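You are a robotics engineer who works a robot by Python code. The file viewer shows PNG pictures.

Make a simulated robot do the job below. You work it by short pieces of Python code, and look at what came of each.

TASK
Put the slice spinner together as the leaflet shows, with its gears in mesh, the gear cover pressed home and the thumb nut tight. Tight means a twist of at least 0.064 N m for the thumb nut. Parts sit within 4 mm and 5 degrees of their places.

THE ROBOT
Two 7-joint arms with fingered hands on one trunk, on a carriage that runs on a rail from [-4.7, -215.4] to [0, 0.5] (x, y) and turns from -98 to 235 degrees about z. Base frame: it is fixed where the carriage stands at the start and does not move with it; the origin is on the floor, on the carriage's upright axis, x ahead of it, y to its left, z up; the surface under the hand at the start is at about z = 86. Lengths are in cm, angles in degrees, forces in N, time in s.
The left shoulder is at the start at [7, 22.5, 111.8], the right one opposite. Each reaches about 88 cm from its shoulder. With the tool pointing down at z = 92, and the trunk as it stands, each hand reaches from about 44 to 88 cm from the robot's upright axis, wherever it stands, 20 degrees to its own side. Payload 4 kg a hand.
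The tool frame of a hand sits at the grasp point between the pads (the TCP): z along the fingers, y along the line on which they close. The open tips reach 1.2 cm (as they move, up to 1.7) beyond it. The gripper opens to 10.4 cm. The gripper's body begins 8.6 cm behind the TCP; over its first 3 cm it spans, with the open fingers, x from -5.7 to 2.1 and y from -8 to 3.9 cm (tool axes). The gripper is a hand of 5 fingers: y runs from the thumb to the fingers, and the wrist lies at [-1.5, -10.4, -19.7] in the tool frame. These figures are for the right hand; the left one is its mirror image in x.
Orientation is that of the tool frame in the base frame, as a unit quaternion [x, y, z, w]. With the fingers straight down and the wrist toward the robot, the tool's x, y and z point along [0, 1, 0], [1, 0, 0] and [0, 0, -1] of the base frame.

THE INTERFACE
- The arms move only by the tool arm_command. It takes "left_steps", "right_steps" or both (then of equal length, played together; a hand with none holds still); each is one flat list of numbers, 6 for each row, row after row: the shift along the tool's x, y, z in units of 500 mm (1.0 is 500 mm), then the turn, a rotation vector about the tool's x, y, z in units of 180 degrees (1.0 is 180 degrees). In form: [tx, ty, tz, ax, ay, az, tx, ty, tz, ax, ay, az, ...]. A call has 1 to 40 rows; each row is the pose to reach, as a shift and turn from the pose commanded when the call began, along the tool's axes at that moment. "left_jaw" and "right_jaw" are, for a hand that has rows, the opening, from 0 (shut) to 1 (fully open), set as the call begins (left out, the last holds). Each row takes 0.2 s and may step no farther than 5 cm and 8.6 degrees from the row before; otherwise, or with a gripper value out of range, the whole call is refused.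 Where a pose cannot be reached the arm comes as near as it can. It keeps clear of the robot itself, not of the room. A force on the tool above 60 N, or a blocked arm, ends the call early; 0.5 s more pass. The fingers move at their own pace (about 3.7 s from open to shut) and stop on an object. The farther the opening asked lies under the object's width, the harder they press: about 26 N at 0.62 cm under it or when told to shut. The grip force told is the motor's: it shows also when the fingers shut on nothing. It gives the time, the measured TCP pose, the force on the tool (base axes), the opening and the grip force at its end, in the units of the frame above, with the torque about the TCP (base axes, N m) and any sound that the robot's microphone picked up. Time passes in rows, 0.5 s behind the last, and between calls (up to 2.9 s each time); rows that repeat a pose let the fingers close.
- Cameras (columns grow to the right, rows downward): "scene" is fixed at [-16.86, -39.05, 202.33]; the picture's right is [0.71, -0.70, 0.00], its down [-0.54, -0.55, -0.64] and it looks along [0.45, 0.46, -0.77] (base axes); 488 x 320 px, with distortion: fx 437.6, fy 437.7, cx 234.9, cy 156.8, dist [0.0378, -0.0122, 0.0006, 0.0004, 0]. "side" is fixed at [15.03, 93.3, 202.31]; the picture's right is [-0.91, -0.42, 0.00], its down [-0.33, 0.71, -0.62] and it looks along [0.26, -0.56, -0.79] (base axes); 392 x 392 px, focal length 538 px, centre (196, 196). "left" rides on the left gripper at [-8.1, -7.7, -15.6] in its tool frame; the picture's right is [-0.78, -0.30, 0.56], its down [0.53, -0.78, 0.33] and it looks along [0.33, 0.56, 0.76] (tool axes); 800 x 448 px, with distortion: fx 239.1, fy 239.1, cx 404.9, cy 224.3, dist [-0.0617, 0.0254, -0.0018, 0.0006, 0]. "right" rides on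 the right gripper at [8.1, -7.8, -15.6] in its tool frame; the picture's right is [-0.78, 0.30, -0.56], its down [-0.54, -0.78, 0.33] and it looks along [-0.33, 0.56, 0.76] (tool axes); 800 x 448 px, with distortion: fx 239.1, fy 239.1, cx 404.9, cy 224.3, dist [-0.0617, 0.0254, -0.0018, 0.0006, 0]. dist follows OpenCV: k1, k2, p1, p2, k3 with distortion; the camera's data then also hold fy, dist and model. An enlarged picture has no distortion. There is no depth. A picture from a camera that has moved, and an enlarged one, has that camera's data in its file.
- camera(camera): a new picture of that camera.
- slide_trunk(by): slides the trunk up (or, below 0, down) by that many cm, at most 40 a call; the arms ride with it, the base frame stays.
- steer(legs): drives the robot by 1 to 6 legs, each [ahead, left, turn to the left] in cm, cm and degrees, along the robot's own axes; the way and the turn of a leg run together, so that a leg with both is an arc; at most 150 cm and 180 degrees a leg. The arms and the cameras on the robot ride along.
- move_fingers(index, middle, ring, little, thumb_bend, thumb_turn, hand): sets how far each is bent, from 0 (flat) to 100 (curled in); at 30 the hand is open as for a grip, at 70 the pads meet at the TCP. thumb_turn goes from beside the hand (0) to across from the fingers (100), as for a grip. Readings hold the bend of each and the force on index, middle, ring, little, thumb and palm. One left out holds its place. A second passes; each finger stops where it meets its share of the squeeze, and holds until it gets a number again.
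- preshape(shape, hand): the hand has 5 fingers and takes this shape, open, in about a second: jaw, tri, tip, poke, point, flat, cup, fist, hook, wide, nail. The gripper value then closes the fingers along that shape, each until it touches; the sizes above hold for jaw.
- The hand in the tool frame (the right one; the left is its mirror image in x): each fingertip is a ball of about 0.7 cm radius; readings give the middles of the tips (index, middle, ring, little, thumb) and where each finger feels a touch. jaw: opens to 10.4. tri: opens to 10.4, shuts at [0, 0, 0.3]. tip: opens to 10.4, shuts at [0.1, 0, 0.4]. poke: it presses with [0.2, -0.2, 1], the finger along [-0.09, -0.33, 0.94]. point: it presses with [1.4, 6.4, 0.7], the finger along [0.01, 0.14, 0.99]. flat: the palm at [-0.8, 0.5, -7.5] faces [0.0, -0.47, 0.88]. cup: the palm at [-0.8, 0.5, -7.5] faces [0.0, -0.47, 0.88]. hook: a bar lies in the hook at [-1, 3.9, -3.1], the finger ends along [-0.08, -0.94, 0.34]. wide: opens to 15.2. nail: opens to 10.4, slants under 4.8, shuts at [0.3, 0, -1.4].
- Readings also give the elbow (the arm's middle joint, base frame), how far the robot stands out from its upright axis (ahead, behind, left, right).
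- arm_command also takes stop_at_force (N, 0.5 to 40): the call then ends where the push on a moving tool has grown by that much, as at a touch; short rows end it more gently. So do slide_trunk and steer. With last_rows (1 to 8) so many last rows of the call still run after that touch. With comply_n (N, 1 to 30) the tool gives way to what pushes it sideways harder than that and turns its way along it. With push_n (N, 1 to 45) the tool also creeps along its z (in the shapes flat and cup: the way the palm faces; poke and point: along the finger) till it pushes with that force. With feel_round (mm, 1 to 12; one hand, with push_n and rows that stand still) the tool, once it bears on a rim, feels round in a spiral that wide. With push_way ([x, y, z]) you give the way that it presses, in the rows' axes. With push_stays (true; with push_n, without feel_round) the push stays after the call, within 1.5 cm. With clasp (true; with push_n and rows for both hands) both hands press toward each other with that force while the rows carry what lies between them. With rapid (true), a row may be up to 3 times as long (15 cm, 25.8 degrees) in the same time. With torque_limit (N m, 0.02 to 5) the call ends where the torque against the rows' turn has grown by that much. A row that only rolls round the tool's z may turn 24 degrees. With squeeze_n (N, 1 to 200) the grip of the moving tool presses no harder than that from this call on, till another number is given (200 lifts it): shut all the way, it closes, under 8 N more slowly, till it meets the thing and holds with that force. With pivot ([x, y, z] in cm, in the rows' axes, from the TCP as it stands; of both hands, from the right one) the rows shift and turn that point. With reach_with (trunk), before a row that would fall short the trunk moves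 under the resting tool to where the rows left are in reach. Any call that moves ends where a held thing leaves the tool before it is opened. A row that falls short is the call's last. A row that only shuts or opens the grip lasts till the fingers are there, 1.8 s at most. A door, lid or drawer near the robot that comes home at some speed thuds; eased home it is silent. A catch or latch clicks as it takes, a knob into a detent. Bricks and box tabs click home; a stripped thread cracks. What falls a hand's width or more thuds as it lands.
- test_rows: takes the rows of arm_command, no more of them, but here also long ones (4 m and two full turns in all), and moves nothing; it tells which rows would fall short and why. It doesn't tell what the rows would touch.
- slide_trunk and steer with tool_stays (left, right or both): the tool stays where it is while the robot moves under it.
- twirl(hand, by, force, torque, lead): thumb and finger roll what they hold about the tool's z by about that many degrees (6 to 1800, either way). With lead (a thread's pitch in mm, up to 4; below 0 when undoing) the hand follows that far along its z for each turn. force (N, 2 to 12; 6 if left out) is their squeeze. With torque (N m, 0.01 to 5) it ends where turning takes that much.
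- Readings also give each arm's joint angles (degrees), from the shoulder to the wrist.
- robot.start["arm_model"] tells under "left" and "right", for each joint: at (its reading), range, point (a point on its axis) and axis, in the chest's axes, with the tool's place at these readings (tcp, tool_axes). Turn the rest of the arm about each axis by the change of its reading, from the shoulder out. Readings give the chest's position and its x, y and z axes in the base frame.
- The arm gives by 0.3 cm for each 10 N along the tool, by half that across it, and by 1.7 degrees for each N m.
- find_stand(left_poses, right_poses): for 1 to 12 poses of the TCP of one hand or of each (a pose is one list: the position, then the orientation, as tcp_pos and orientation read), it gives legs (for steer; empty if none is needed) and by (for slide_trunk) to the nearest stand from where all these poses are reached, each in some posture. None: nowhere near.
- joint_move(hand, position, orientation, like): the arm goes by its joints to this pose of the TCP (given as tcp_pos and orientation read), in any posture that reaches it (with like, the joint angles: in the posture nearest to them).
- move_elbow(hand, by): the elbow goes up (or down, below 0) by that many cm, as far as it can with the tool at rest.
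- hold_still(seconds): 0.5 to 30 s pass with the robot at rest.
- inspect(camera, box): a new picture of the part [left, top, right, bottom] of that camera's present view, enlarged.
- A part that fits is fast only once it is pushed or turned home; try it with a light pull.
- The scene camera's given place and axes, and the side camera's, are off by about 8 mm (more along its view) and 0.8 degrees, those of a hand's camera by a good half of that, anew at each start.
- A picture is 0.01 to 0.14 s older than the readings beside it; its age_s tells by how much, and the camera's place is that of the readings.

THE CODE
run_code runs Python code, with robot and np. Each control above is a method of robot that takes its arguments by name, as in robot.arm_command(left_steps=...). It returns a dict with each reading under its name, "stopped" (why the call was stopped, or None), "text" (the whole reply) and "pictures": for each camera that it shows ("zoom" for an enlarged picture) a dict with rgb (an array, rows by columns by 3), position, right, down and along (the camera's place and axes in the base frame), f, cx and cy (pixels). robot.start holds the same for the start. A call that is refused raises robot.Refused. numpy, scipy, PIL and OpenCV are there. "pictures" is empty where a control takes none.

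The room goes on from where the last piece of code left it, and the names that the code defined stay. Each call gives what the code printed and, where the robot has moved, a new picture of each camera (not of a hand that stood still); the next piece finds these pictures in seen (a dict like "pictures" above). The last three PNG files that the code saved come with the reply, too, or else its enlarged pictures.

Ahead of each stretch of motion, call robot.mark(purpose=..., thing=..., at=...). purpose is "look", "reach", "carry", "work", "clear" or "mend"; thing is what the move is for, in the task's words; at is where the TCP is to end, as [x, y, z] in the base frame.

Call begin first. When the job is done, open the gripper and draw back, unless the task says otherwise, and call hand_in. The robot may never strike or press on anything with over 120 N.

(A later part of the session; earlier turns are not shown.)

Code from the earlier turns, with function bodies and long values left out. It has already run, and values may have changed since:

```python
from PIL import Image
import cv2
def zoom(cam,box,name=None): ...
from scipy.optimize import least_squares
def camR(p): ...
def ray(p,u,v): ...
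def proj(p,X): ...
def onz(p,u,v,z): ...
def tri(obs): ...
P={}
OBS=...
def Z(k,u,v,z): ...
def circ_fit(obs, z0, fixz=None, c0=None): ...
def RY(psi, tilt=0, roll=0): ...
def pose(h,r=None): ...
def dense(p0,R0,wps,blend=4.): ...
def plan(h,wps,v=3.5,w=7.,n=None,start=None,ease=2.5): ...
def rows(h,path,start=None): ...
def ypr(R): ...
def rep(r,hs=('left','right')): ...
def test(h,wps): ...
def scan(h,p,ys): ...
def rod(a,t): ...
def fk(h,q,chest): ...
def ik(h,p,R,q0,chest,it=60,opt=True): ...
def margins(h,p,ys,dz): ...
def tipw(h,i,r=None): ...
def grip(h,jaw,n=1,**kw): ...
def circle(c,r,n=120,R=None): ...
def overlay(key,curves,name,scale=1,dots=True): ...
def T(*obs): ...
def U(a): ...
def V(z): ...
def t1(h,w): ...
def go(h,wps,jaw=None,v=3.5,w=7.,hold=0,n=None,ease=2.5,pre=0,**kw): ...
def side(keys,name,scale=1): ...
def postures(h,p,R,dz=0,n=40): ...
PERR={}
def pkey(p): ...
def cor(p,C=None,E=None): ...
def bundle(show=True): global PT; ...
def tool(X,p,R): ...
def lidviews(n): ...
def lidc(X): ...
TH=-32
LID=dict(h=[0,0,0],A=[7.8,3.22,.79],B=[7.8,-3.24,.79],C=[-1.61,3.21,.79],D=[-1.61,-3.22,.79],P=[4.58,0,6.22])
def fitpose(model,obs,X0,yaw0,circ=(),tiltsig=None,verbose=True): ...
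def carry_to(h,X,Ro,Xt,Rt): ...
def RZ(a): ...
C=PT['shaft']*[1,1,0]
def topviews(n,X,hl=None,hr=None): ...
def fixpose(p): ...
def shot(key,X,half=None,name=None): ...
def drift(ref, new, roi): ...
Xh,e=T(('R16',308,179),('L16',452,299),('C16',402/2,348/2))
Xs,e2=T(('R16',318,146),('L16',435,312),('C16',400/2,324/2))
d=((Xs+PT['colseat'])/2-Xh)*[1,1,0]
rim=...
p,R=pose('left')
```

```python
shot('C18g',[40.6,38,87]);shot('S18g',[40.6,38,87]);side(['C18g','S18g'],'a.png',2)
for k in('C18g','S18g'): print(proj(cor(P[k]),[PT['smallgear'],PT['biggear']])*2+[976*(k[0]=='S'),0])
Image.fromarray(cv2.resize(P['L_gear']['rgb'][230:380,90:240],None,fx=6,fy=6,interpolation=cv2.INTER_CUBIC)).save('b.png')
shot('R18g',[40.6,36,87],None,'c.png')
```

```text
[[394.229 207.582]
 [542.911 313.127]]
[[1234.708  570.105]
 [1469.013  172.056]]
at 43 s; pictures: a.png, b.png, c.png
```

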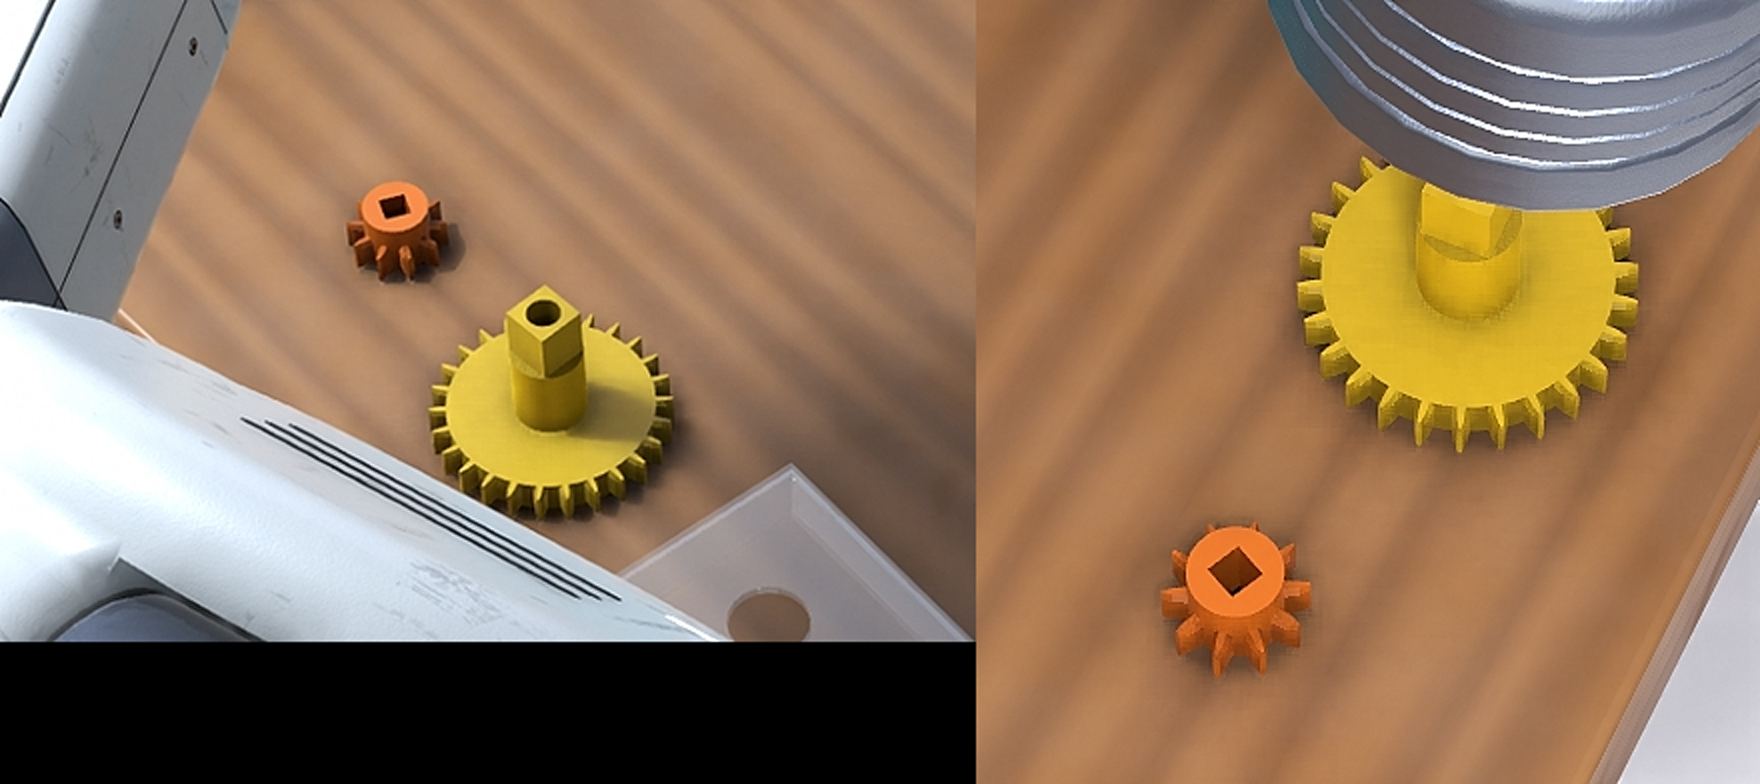

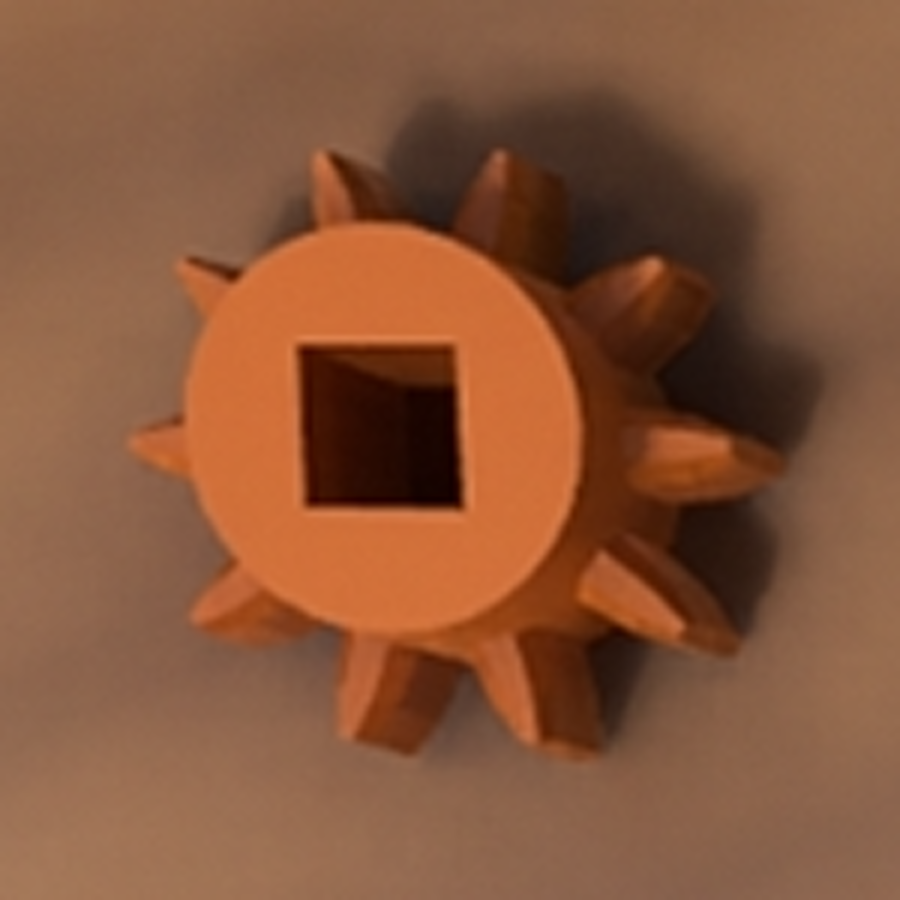

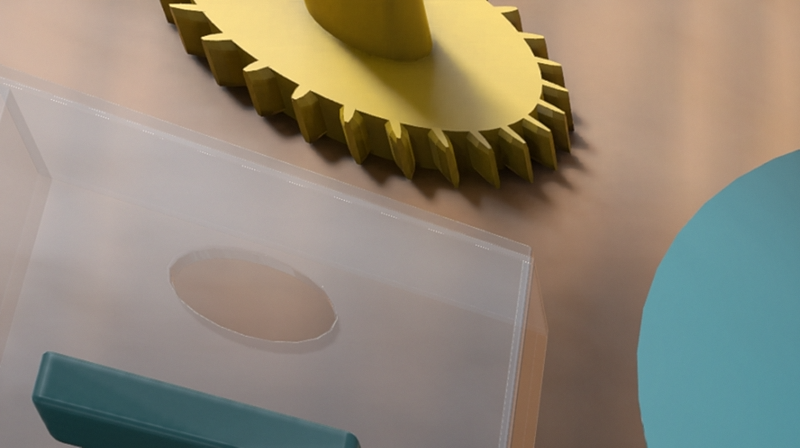

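```python
XL,RL=fitpose(LID,[('h','R18',397.5,249),('D','R18',255,253),('C','R18',393,87),('A','R18',772,363),('P','R18',718,155),('h','L18',420,211),('D','L18',676,248),('C','L18',262,442),
 ('h','C18',484/2,340/2),('C','C18',394/2,240/2),('D','C18',461/2,422/2),('A','C18',732/2,186/2),('B','C18',808/2,362/2),('A','S18',1050/2-488,227/2)],C+V(97),TH,
 circ=[([0,0,0],10.25,'S18',1230/2-488,83/2),([0,0,0],10.25,'S18',1700/2-488,161/2),([0,0,0],10.25,'C18',480/2,55/2),([0,0,0],10.25,'C18',876/2,370/2),([0,0,0],10.25,'C18',96/2,325/2)])
def sqfit(k,uv,z):
    Q=np.array([Z(k,u,v,z) for u,v in uv]); c=Q.mean(0); d=Q-c; a=np.degrees(np.angle(np.sum(np.exp(4j*(np.arctan2(d[:,1],d[:,0])-np.pi/4)))))/4
    return c.round(2),round(a%90,1),(np.linalg.norm(d,axis=1).mean()*2**.5).round(3)
print(sqfit('L18',[(345,219),(375,213),(385,251),(355,257)],98.94), sqfit('R18',[(402,184),(419,175),(435,190),(422,199)],98.94),sqfit('R7_s',[(410,169),(426,160),(445,176),(431,185)],98.94))
a=Z('L18',391,197,98.55);b=Z('L18',406,256,98.55);print(np.degrees(np.arctan2(*(a-b)[1::-1]))%90,np.linalg.norm(a-b))
f=lambda u,v:(90+(u+.5)/6-.5,230+(v+.5)/6-.5)
print(sqfit('L_gear',[f(296,342),f(457,345),f(467,510),f(304,506)],PT['smallgear'][2]))
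tips=[f(*x) for x in[(320,152),(500,152),(655,260),(727,440),(682,628),(535,740),(345,737),(195,620),(130,443),(180,262)]]
def teeth(k,tips,c,n,z0):
    s=least_squares(lambda x:[np.linalg.norm((Z(k,u,v,x[0])-c)[:2])-x[1] for u,v in tips],[z0,1.5]); d=np.array([Z(k,u,v,s.x[0])-c for u,v in tips]); a=np.arctan2(d[:,1],d[:,0])
    print('z,r',s.x,'angles',np.degrees(a).round(1),'phase',(np.degrees(np.angle(np.exp(1j*n*a).sum()))/n)%(360/n),abs(np.exp(1j*n*a).mean()))
teeth('L_gear',tips,PT['smallgear'],10,86.7);print(PT['smallgear'])
teeth('L_gear',[(439,89),(472,91),(503,99),(535,115),(563,138),(583,166),(597,199),(601,233),(596,266),(582,296),(562,319),(534,338),(503,347),(468,350),(431,344),(397,330),(367,311),(343,287),(326,261),(317,232),(315,202),(320,171),(332,146),(351,123),(376,106),(406,94)],PT['biggear'],26,86.8)
print(sqfit('L_gear',[(382,178),(436,150),(471,200),(416,229)],PT['biggear'][2]),PT['biggear'])
```

```text
pos [55.3  14.33 97.33] tilt about x,y [-0.1   0.22] yaw -31.38 res [-1.3  0.6 -1.2  2.8  0.4  0.3  2.9  1.2  2.3  0.8 -2.3  2.7 -0.   1.2  1.9  0.8  0.5 -0.6  0.4  0.1  1.2 -0.1 -0.5 -2.   0.5 -0.5 -0.2 -1.1 -1.2 -0.2  1.1
  0.8  0.7  0. ]
(array([55.34, 14.28, 98.94]), np.float64(45.2), np.float64(0.443)) (array([55.36, 14.38, 98.94]), np.float64(47.4), np.float64(0.451)) (array([55.34, 14.29, 98.94]), np.float64(48.3), np.float64(0.468))
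43.86493077596592 0.7067105846350358
(array([41.23, 42.8 , 87.53]), np.float64(64.2), np.float64(0.778))
z,r [86.886  1.46 ] angles [  -8.   -43.4  -78.9 -114.6 -151.1  172.9  136.3  100.7   65.    28. ] phase 28.69351955601626 0.9967439606995337
[41.209 42.792 87.527]
z,r [86.732  3.49 ] angles [ -26.8  -40.3  -53.1  -67.2  -81.5  -95.4 -110.2 -124.6 -138.9 -153.  -165.7 -179.4  168.   154.4  140.   125.7  111.5   97.6   84.5   71.    57.2   42.4
   29.3   15.3    1.6  -12.6] phase 1.1637134511550906 0.9469028314422253
(array([39.96, 34.56, 90.88]), np.float64(1.4), np.float64(1.45)) [39.949 34.563 90.882]
at 43 s; pictures: none, as the robot has not moved
```

```python
SG=PT['smallgear']*[1,1,0]; p,R=pose('left')
W=[([p[0],p[1],107],R,2.5),([44,37,105],RY(35),6),(SG+V(97),RY(46.7))]; print(t1('left',W+[(SG+V(87.1),RY(46.7)),(SG+V(103),RY(46.7)),(C+V(106),RY(27)),(C+V(98.5),RY(27))]))
robot.mark(purpose='reach',thing='small gear',at=(SG+V(87.15)).tolist())
r=go('left',W,ease=3)
r=rep(robot.preshape(shape='tip',hand='left'),('left',))
r=go('left',[(SG+V(89.6),RY(46.7))],jaw=0.44,v=1.4,hold=3)
topviews(19,SG+V(87.8))
print(proj(cor(P['L19']),PT['smallgear']))
```

```text
every row is in reach
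t 46.6 stopped: None chest [-0.02, 0.04, 111.79]
   left joints allow a turn about the tool's z of [240.0, -30.0]
  left [41.22, 42.74, 97.22] [46.82  0.17 -0.19] F [-0.1, -0.4, 0.3] M [0.01, 0.02, -0.03] gap 8.46 grip 0.0 fingers
    ff [0.0, 0.0, 0.0, 0.0, 0.1, 0.0] tips [[-0.69, 6.43, 0.06], [1.08, 6.73, 0.21], [2.82, 5.98, 0.02], [4.25, 5.68, -1.83], [0.01, -3.58, 0.4]] q [93.9, 90.7, -82.8, 133.4, 60.5, -96.3, 85.3] elbow [8.6, 56.47, 112.57]
t 47.5 stopped: None chest [-0.01, 0.04, 111.79]
  left [41.22, 42.74, 97.24] [46.82  0.17 -0.19] F [1.1, -0.2, 0.2] M [0.01, -0.05, 0.02] gap 9.85 grip 0.0 tip
    ff [0.1, 0.1, 0.0, 0.0, 0.0, 0.0] tips [[0.0, 5.87, 0.28], [0.92, -0.43, -4.29], [2.47, -0.72, -5.28], [3.62, -0.88, -5.68], [0.05, -5.86, 0.18]] q [93.9, 90.6, -82.8, 133.4, 60.5, -96.4, 85.3] elbow [8.6, 56.47, 112.57]
t 49.9 stopped: None chest [-0.01, 0.04, 111.79]
   left_mean force [-0.06, 0.21, 0.37]
   right_mean force [0.15, 0.0, -0.28]
   left joints allow a turn about the tool's z of [250.0, -80.0]
  left [41.21, 42.98, 89.54] [46.82  0.17 -0.19] F [0.5, 1.1, 0.5] M [0.03, 0.01, -0.01] gap 4.53 grip 0.1 tip
    ff [0.0, 0.1, 0.1, 0.0, 0.1, 0.0] tips [[-0.02, 2.9, 0.47], [0.94, -0.4, -4.74], [2.46, -0.75, -5.52], [3.61, -0.76, -6.07], [-0.05, -3.14, 0.3]] q [84.0, 91.5, -89.8, 134.0, 49.1, -86.1, 92.2] elbow [7.86, 56.56, 111.81]
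[[408.268 223.235]]
at 50 s; pictures: scene, left, side, a.png, b.png, c.png
```

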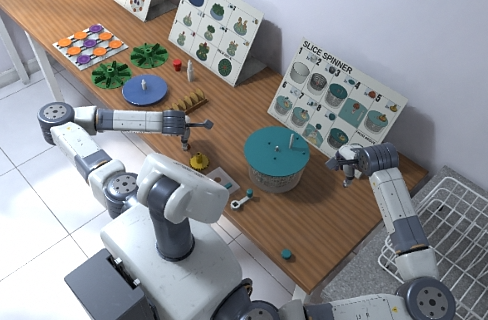

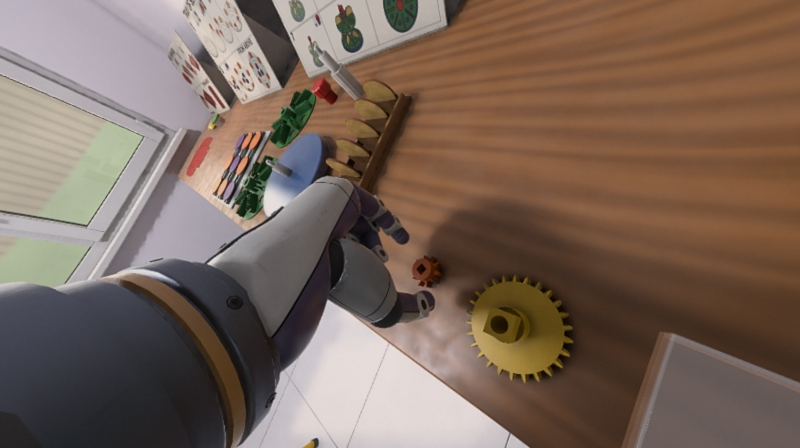

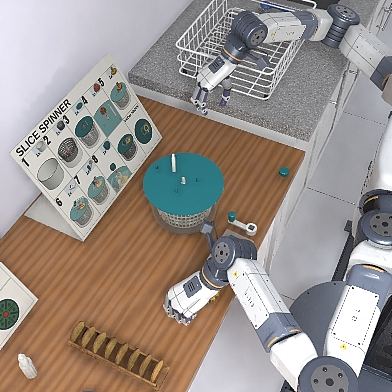

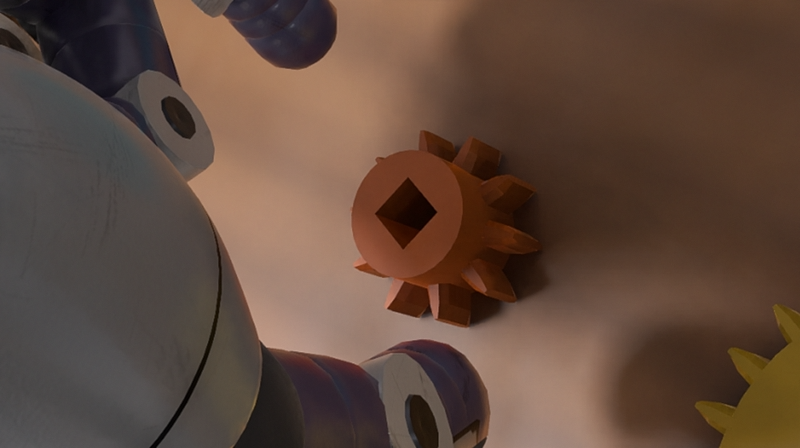

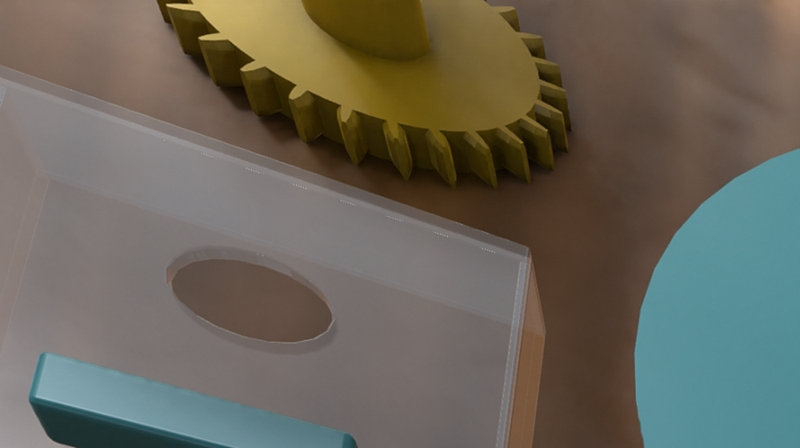

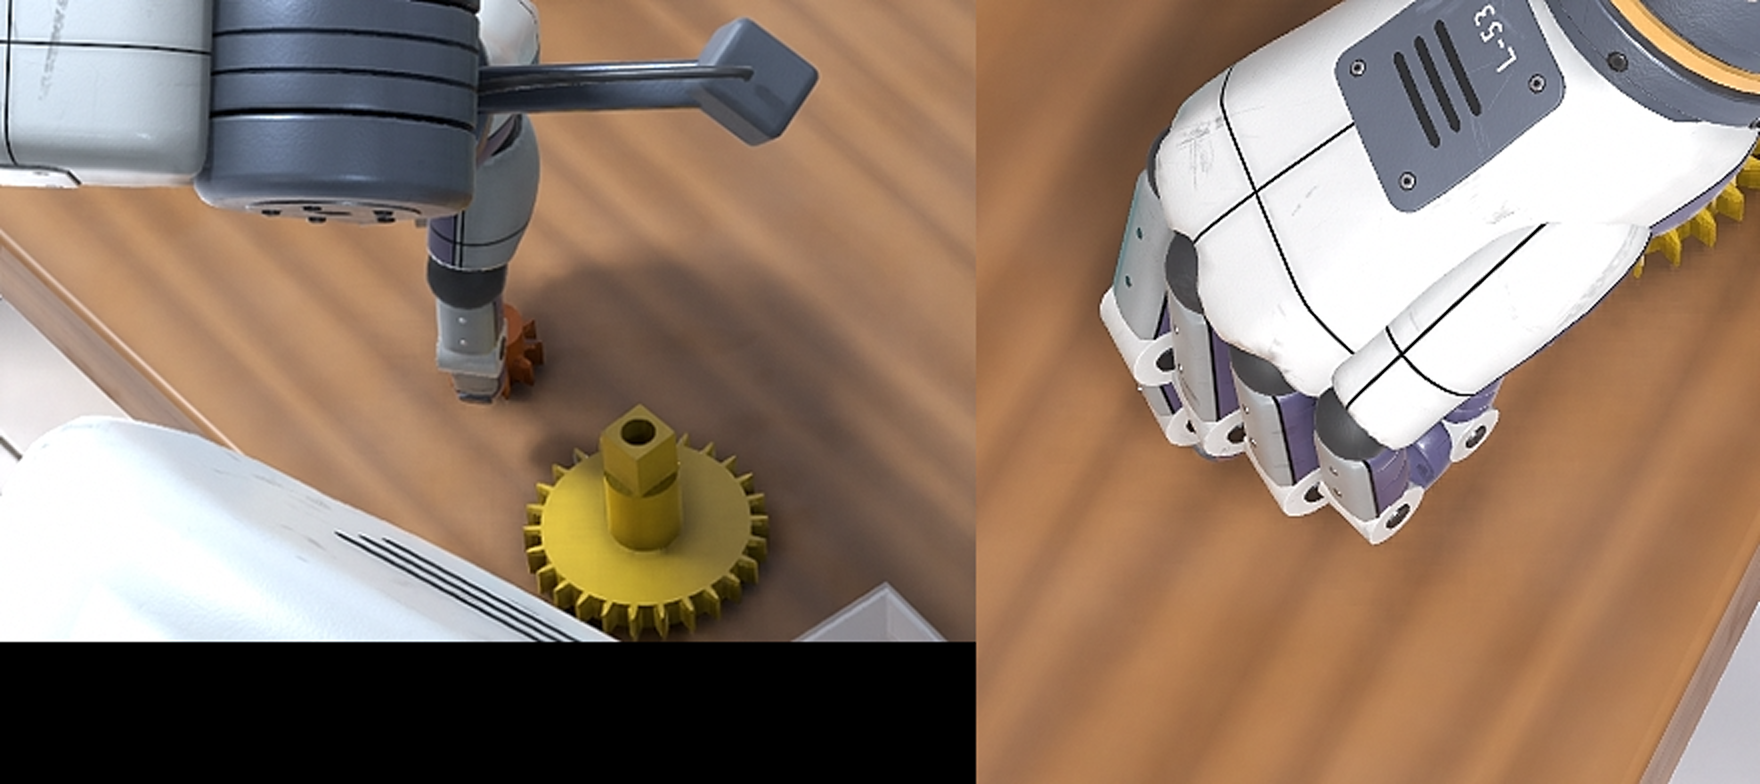

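```python
shot('L19b',PT['biggear']-V(2),100,'a.png');print(proj(cor(P['L19b']),PT['biggear']))
print(sqfit('L19',[(408,177),(438,212),(404,250),(375,213)],PT['smallgear'][2]))
shot('S19t',C+V(98));shot('C19t',C+V(98));side(['C19t','S19t'],'b.png',2);shot('R19t',C+2.3*U(TH)+V(99),75,'c.png')
```

```text
[[362.617 221.039]]
(array([41.34, 42.89, 87.53]), np.float64(64.7), np.float64(0.776))
at 50 s; pictures: a.png, b.png, c.png
```

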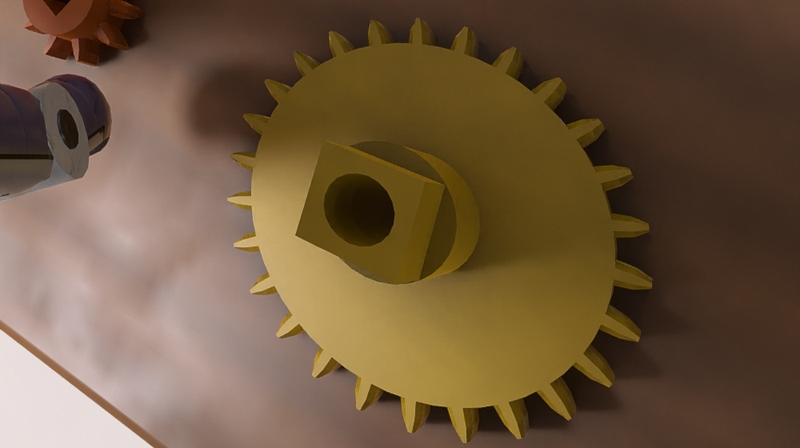

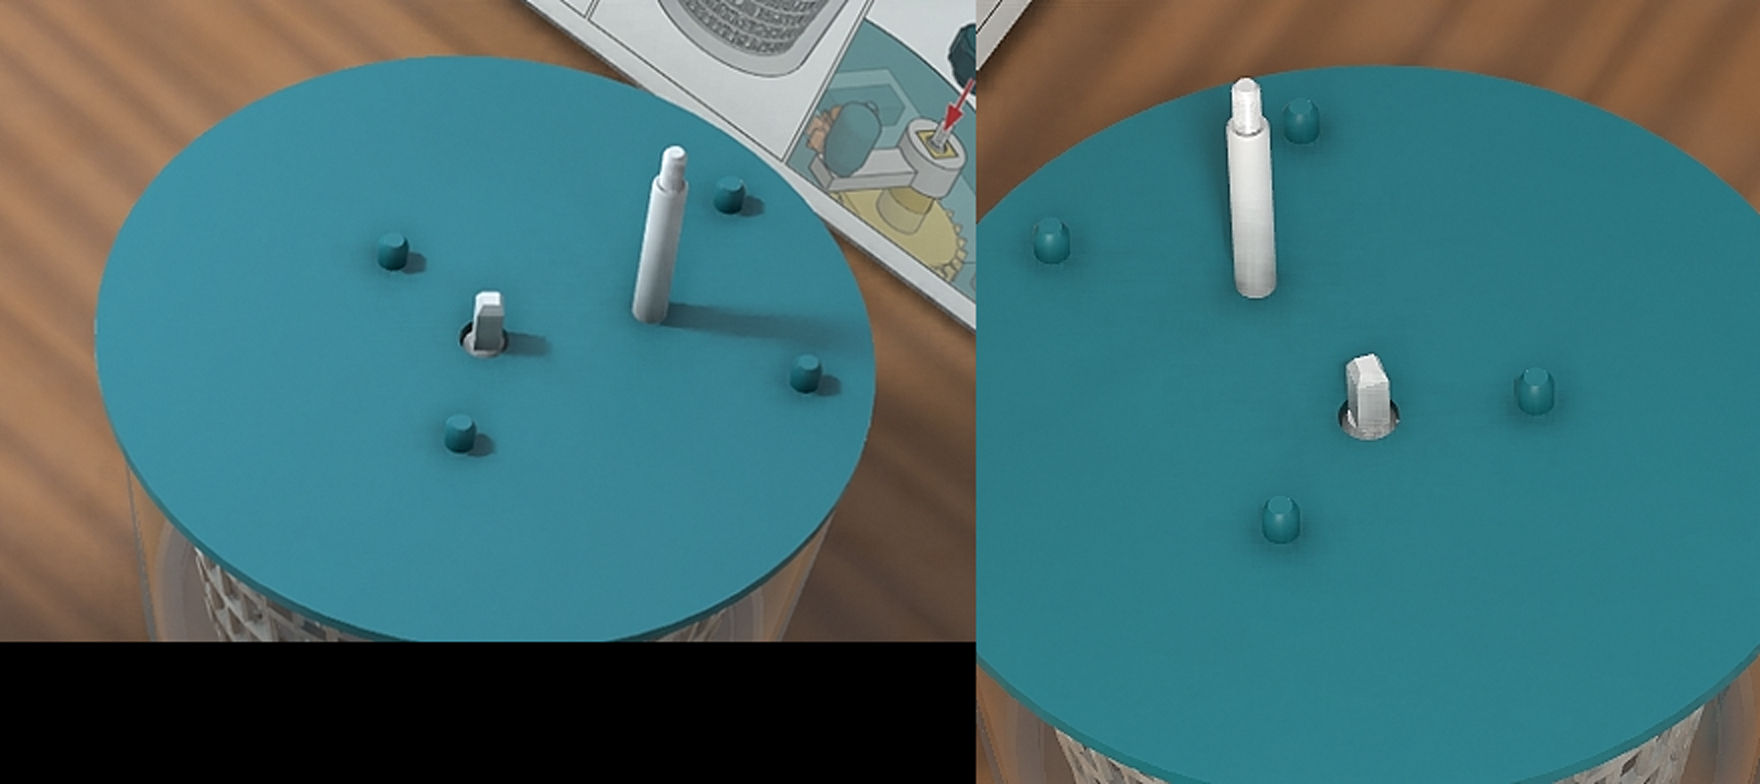

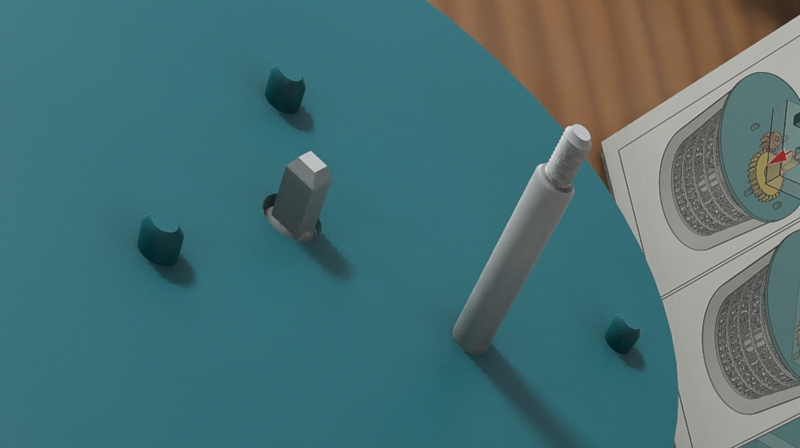

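```python
OBS['smallgear'].append(('L19',406.3,213));OBS['biggear'].append(('L19b',359,209))
cs=lambda u,v:(u/2-.25,v/2-.25); ss=lambda u,v:(u/2-488.25,v/2-.25)
OBS['nP']=[('C19t',)+cs(676,152),('S19t',)+ss(1245,87),('R19t',581,132),('R18',718,154)]
OBS['nA']=[('C19t',)+cs(732,183),('S19t',)+ss(1050,226),('R19t',628,320),('R18',772,362)]
OBS['nB']=[('C19t',)+cs(809,361),('S19t',)+ss(1301,107)]
OBS['nC']=[('C19t',)+cs(394,240),('S19t',)+ss(1280,506),('R19t',290,73),('L18',262,442),('R18',393,87)]
OBS['nD']=[('C19t',)+cs(461,421),('S19t',)+ss(1536,376),('R19t',164,222),('L18',676,248),('R18',255,253)]
OBS['nH']=[('C19t',)+cs(484,339),('S19t',)+ss(1368,414),('R19t',292,217.5),('L18',420,211),('R18',397.5,249)]
OBS['nS']=[('C19t',)+cs(490,299),('S19t',)+ss(1367,363),('R19t',312,162),('L18',365,235),('R18',419.5,187)]
OBS['leafBL']+= [('R19t',601,142),('R18',742,166)]
bundle(['smallgear','biggear','nP','nA','nB','nC','nD','nH','nS'])
p,R=pose('left'); e=PERR[pkey(P['L19'])];print(e)
q=PT['smallgear']-e[:3]+0.1*U(46.7)
r=go('left',[([q[0],q[1],88.6],RY(46.7),.3),([q[0],q[1],86.7],RY(46.7))],v=0.4,ease=1,stop_at_force=2)
shot('L20',SG+V(87.3),None,'a.png');shot('C20',SG+V(87.3),None,'b.png')
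```

```text
left [-0.244  0.278 -0.717  0.158  0.001  0.125] +- [0.09 0.08 0.12 0.13 0.12 0.12]
right [ 0.17   0.14   0.232  0.168 -0.231  0.302] +- [0.08 0.07 0.11 0.11 0.11 0.11]
side [-0.071  0.087 -0.013  0.554 -0.056 -0.034] +- [0.36 0.34 0.27 0.14 0.15 0.11]
scene [ 0.063  0.129 -0.379 -0.567  0.319 -0.209] +- [0.31 0.31 0.29 0.12 0.12 0.13]
biggear [39.92 34.65 90.89] +- [0.07 0.07 0.16] [('L_gear', [0.0, 0.1]), ('S_gear', [-0.7, -0.3]), ('C_gear', [-0.1, 0.2]), ('L19b', [-0.0, 0.1])]
smallgear [41.19 42.88 87.55] +- [0.08 0.08 0.15] [('L_gear', [-0.2, -0.1]), ('S_gear', [-0.0, -0.1]), ('C_gear', [-0.3, 0.2]), ('L19', [0.0, 0.1])]
nP [ 59.19  12.07 103.55] +- [0.06 0.07 0.12] [('R19t', [-0.4, 0.2]), ('R18', [0.4, -0.1]), ('C19t', [-0.5, -0.1]), ('S19t', [-0.1, -0.3])]
nA [63.57 13.12 98.11] +- [0.07 0.07 0.12] [('R19t', [1.0, -0.5]), ('R18', [0.3, 0.5]), ('C19t', [-1.2, 0.2]), ('S19t', [1.1, 0.8])]
nB [60.24  7.61 98.11] +- [0.08 0.08 0.14] [('C19t', [-0.4, 0.4]), ('S19t', [-0.3, -0.4])]
nC [55.61 18.08 98.08] +- [0.06 0.07 0.12] [('R19t', [-0.4, -0.8]), ('R18', [1.2, 0.0]), ('C19t', [-0.2, -0.2]), ('S19t', [-0.6, 0.3]), ('L18', [0.8, -0.2])]
nD [52.23 12.55 98.14] +- [0.06 0.06 0.12] [('R19t', [0.3, -0.3]), ('R18', [-0.3, 0.5]), ('C19t', [0.7, 0.2]), ('S19t', [-0.7, -0.5]), ('L18', [0.1, 0.3])]
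nH [55.28 14.42 97.34] +- [0.06 0.06 0.12] [('R19t', [-0.3, 0.1]), ('R18', [-0.9, 0.0]), ('C19t', [0.5, 0.1]), ('S19t', [0.5, -0.0]), ('L18', [-0.8, -0.2])]
nS [55.31 14.41 98.99] +- [0.06 0.06 0.12] [('R19t', [0.0, 0.0]), ('R18', [-0.3, 0.1]), ('C19t', [0.6, -0.3]), ('S19t', [-0.2, -0.0]), ('L18', [-0.0, 0.1])]
[-0.025 -0.011 -0.004 -0.001  0.001 -0.008]
t 52.0 stopped: stopped in row 8 (left hand): the force on the tool changed by as much as was asked; the commanded pose now lies on the row's line, as far along as the tool got chest [-0.02, 0.03, 111.79]
   left joints allow a turn about the tool's z of [250.0, -80.0]
   stopped in row 8 (left hand) the force on the tool changed by as much as was asked; the commanded pose now lies on the row's line, as far along as the tool got
  left [41.54, 42.79, 87.27] [46.82 -0.38  0.28] F [-1.1, -0.4, 0.8] M [0.0, 0.07, 0.02] gap 4.53 grip 0.2 tip
    ff [0.1, 0.0, 0.1, 0.0, 0.1, 0.0] tips [[-0.02, 2.9, 0.47], [0.94, -0.4, -4.74], [2.46, -0.75, -5.52], [3.61, -0.76, -6.07], [0.03, -3.16, 0.28]] q [80.9, 90.3, -91.8, 133.4, 44.9, -84.3, 95.0] elbow [8.75, 56.47, 111.81]
at 52 s; pictures: scene, left, side, a.png, b.png
```

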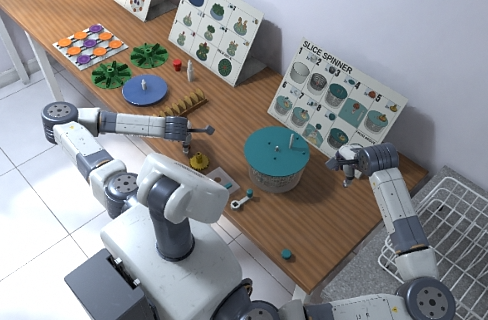

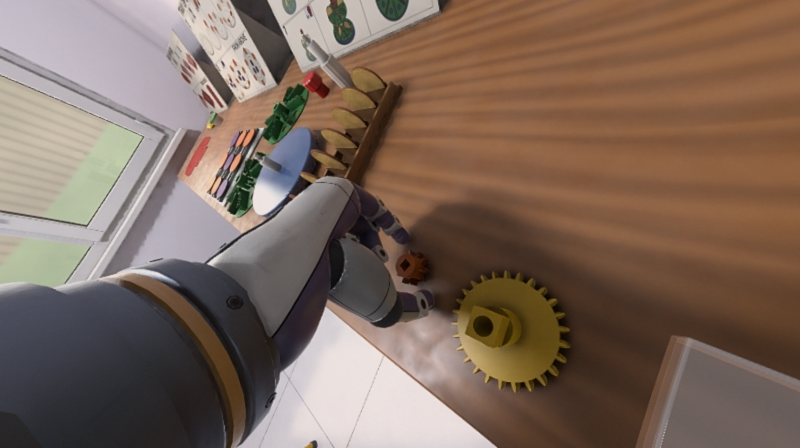

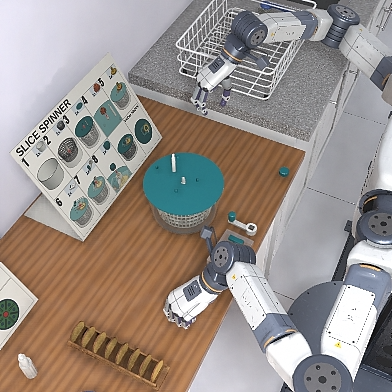

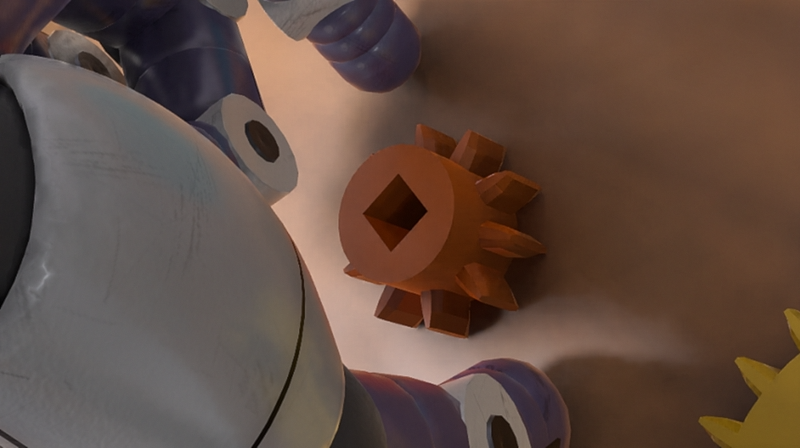

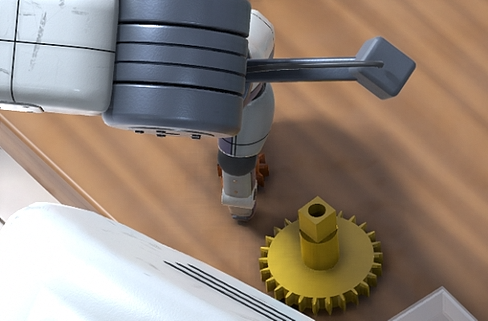

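```python
p,R=pose('left')
c,a,s=sqfit('L20',[(398,174),(428,210),(391,252),(362,213)],87.55);print(c,a,s,tool(c,p,R))
for z in(85.8,85.9,86.0,86.1): print(z,[np.linalg.norm((Z('L20',u,v,z)-c)[:2]).round(2) for u,v in[(545,253),(542,187),(519,309),(468,338),(505,147)]])
for z in(86.7,86.8,86.9,87): print(z,[np.linalg.norm((Z('L20',u,v,z)-c)[:2]).round(2) for u,v in[(343,271),(375,316),(428,329),(417,124),(470,129),(508,170),(474,299)]])
print(proj(cor(P['L20']),[tipw('left',0),tipw('left',4)]))
```

```text
[41.28 42.76 87.55] 64.9 0.77 [ 0.17 -0.2  -0.28]
85.8 [np.float64(1.42), np.float64(1.46), np.float64(1.46), np.float64(1.47), np.float64(1.45)]
85.9 [np.float64(1.48), np.float64(1.5), np.float64(1.52), np.float64(1.49), np.float64(1.45)]
86.0 [np.float64(1.54), np.float64(1.54), np.float64(1.57), np.float64(1.52), np.float64(1.46)]
86.1 [np.float64(1.6), np.float64(1.58), np.float64(1.62), np.float64(1.54), np.float64(1.47)]
86.7 [np.float64(1.56), np.float64(1.5), np.float64(1.46), np.float64(1.52), np.float64(1.47), np.float64(1.44), np.float64(1.34)]
86.8 [np.float64(1.5), np.float64(1.48), np.float64(1.48), np.float64(1.48), np.float64(1.46), np.float64(1.48), np.float64(1.4)]
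86.9 [np.float64(1.44), np.float64(1.46), np.float64(1.5), np.float64(1.44), np.float64(1.47), np.float64(1.52), np.float64(1.45)]
87 [np.float64(1.39), np.float64(1.44), np.float64(1.53), np.float64(1.4), np.float64(1.47), np.float64(1.57), np.float64(1.5)]
[[371.144  39.419]
 [496.328 416.606]]
at 52 s; pictures: none, as the robot has not moved
```

```python
r=go('left',[(p+R.apply([0.15,0,0])-V(.15),R)],jaw=0,n=1,hold=7,squeeze_n=7)
shot('L21',SG+V(87.3),None,'a.png');shot('C21',SG+V(87.3),None,'b.png')
```

```text
t 54.1 stopped: None chest [-0.05, -0.01, 111.79]
   left_mean force [-0.73, -1.08, 4.42]
   left_touch [[-0.1, 1.16, 0.41], None, None, None, [-0.03, -1.96, 0.57]]
   right_mean force [0.14, 0.06, -0.14]
   left joints allow a turn about the tool's z of [250.0, -80.0]
  left [41.25, 42.78, 87.23] [46.67 -0.43  0.17] F [-0.7, -1.7, 4.2] M [-0.07, 0.04, -0.03] gap 2.19 grip 6.5 tip
    ff [7.6, 0.0, 0.0, 0.1, 10.3, 0.0] tips [[0.0, 1.47, 0.36], [0.8, -0.29, -5.29], [2.41, -0.66, -6.22], [3.65, -0.74, -6.72], [0.03, -2.22, 0.27]] q [80.7, 90.4, -91.8, 133.5, 44.8, -84.0, 95.0] elbow [9.03, 56.51, 111.59]
at 54 s; pictures: scene, left, side, a.png, b.png
```

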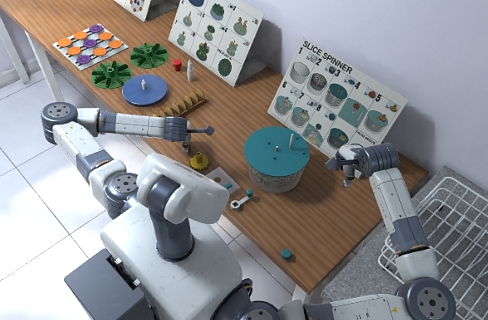

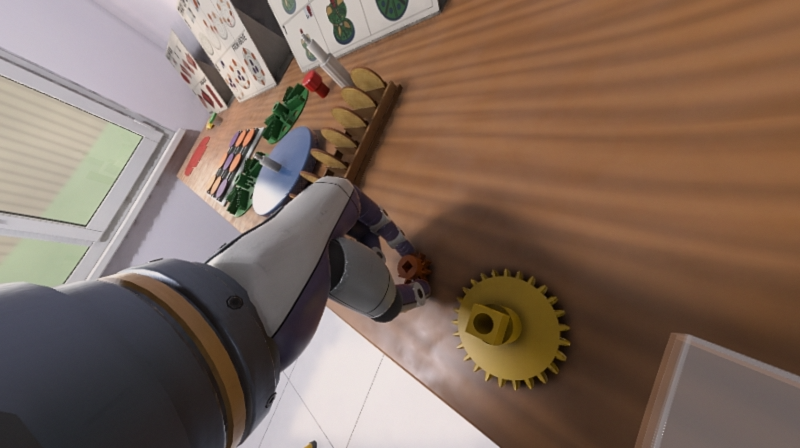

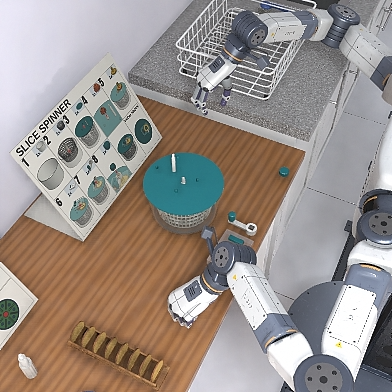

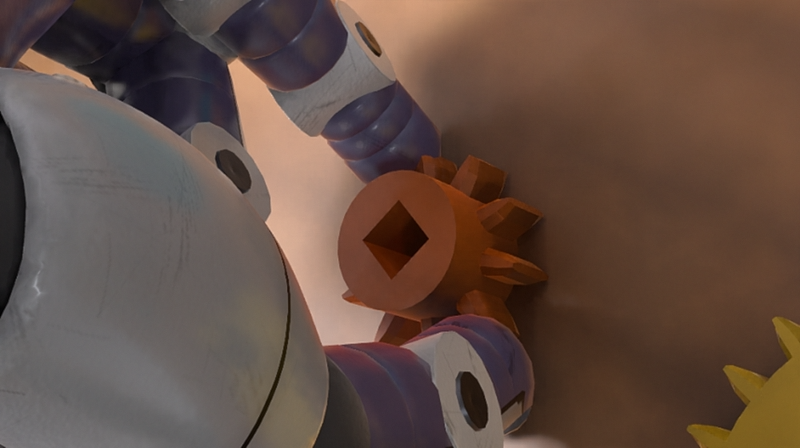

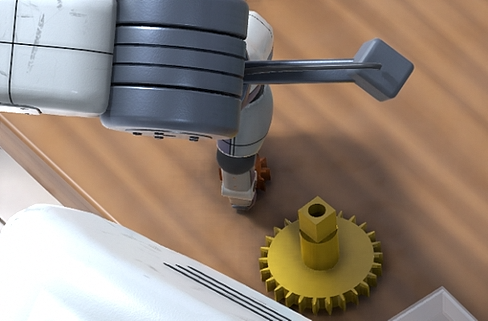

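```python
C=PT['nS']*[1,1,0]
robot.mark(purpose='carry',thing='small gear',at=(C+V(98.7)).tolist())
p,R=pose('left')
r=go('left',[(p+V(3.),R)],v=0.8,ease=2)
shot('L22',SG+V(90.3),None,'a.png');shot('C22',SG+V(90.3),None,'b.png')
```

```text
t 55.6 stopped: None chest [-0.01, 0.04, 111.79]
   left_touch [[0.0, 1.1, 0.4], None, None, None, [0.01, -1.72, 0.41]]
   left joints allow a turn about the tool's z of [250.0, -80.0]
  left [41.24, 42.99, 90.11] [46.82 -0.38  0.28] F [-0.4, 0.1, -0.4] M [-0.04, -0.01, 0.0] gap 2.02 grip 6.8 tip
    ff [7.5, 0.1, 0.1, 0.1, 7.1, 0.0] tips [[0.0, 1.47, 0.36], [0.95, -0.18, -5.94], [2.53, -0.41, -6.63], [3.75, -0.56, -7.03], [0.06, -2.21, 0.28]] q [83.2, 91.3, -88.1, 134.3, 49.2, -87.3, 91.9] elbow [8.1, 56.49, 111.86]
at 56 s; pictures: scene, left, side, a.png, b.png
```

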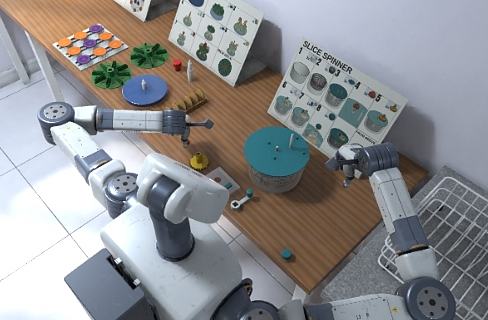

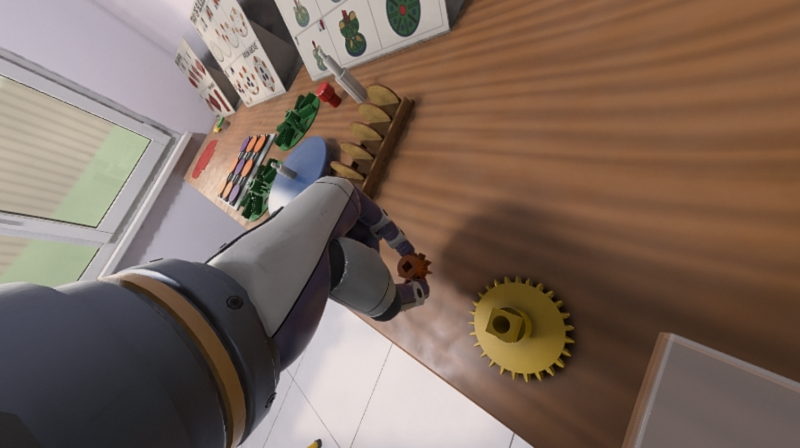

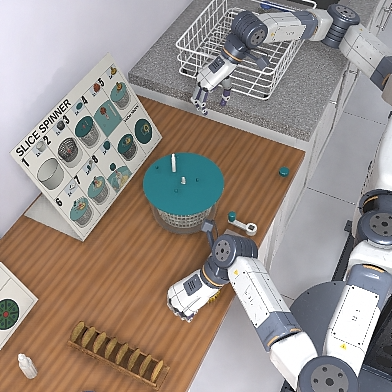

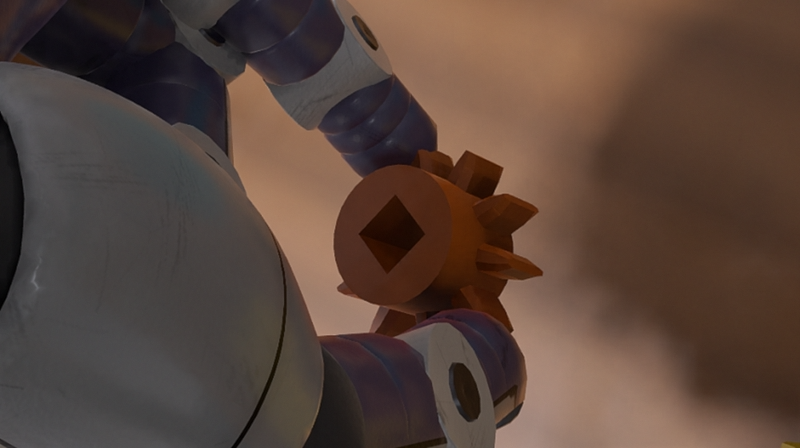

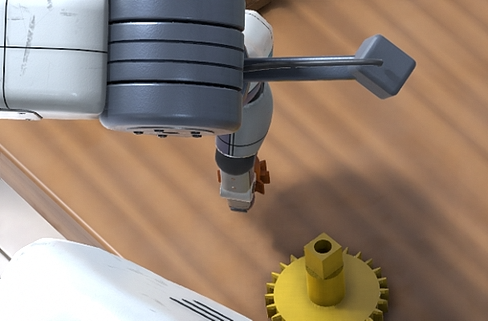

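```python
SGM=np.array([[a*.386,b*.386,1.65] for a in(1,-1) for b in(1,-1)]+[list(1.47*U(36*i)+V(z)) for i in range(10) for z in(0,.97)]+[[0,0,1.65]])
def autofit(M,obs,X0,yaw0,anchor=None,**kw):
    o=[];R0=RZ(yaw0)
    for k,uvs in obs.items():
        pr=proj(cor(P[k]),X0+R0.apply(M))
        if anchor is not None: pr=pr-pr[anchor]+uvs[0]
        for u,v in uvs: o.append((M[np.argmin(np.linalg.norm(pr-[u,v],axis=1))],k,u,v))
    return fitpose(None,o,X0,yaw0,**kw)
p,R=pose('left')
autofit(SGM,{'L20':[(395,212),(398,174),(428,210),(391,252),(362,213),(545,253),(542,187),(519,309),(468,338),(505,147),(343,271),(375,316),(428,329),(417,124),(470,129),(508,170)]},np.array([41.28,42.76,85.9]),64.8,-1)
X,Rg=autofit(SGM,{'L22':[(391.5,233.5),(396,195),(425,232),(387,274),(358,234),(543,272),(538,209),(503,168),(337,289),(370,330),(417,150),(467,150),(505,193)]},p+R.apply([0,-.4,1.33]),64.8,-1)
print(tool(X,p,R))
pt,Rt=carry_to('left',X,RZ(ypr(Rg*RY(0))[0]),C+V(99.7),RZ(45.5));print(pt,ypr(Rt))
r=go('left',[([p[0],p[1],103.5],R,7),(pt+V(2.2)+[-1,1.5,0],Rt,2),(pt,Rt)],v=2.8,ease=3.5,hold=1)
topviews(23,C+V(99.5))
```

```text
pos [41.27 42.69 85.95] tilt about x,y [-0.74  0.36] yaw 64.92 res [ 0.1  0.1  0.7 -1.1  0.2  0.5  0.3  0.1  1.   0.6  1.6 -2.9 -0.7  0.1 -1.6  0.3 -2.2  1.   0.2 -1.1  0.4  0.8  0.2  1.5 -0.4 -0.7  1.2 -0.5 -0.1 -0.4 -1.8
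  0.7  0. ]
pos [41.02 42.75 88.76] tilt about x,y [-0.57  0.14] yaw 63.39 res [ 0.2 -0.5  0.  -1.3 -0.1  0.6  0.4 -1.   1.6 -0.6 -0.9  1.1 -0.2  0.6 -0.6 -0.9  1.8  0.7 -0.1  6.5 -1.  -6.6  0.7  0.3 -1.6  0.9 -0. ]
[-0.01 -0.33  1.35]
[ 55.593  14.566 101.053] [28.93 -0.38  0.28]
t 59.8 stopped: None chest [0.01, 0.04, 111.81]
   left_touch [[0.02, 1.13, 0.44], None, None, None, [0.01, -1.71, 0.26]]
   left joints allow a turn about the tool's z of [240.0, -110.0]
  left [55.39, 14.6, 100.98] [28.82 -0.3   0.17] F [-0.6, -0.7, -0.2] M [0.03, -0.02, 0.01] gap 2.15 grip 6.6 tip
    ff [7.8, 0.1, 0.0, 0.0, 7.6, 0.0] tips [[0.0, 1.47, 0.36], [0.95, -0.18, -5.94], [2.53, -0.41, -6.63], [3.75, -0.56, -7.03], [0.01, -2.11, 0.29]] q [100.1, 36.0, -86.7, 110.0, 63.8, -103.0, 97.2] elbow [35.11, 41.07, 117.25]
at 60 s; pictures: scene, left, side, a.png, b.png, c.png
```

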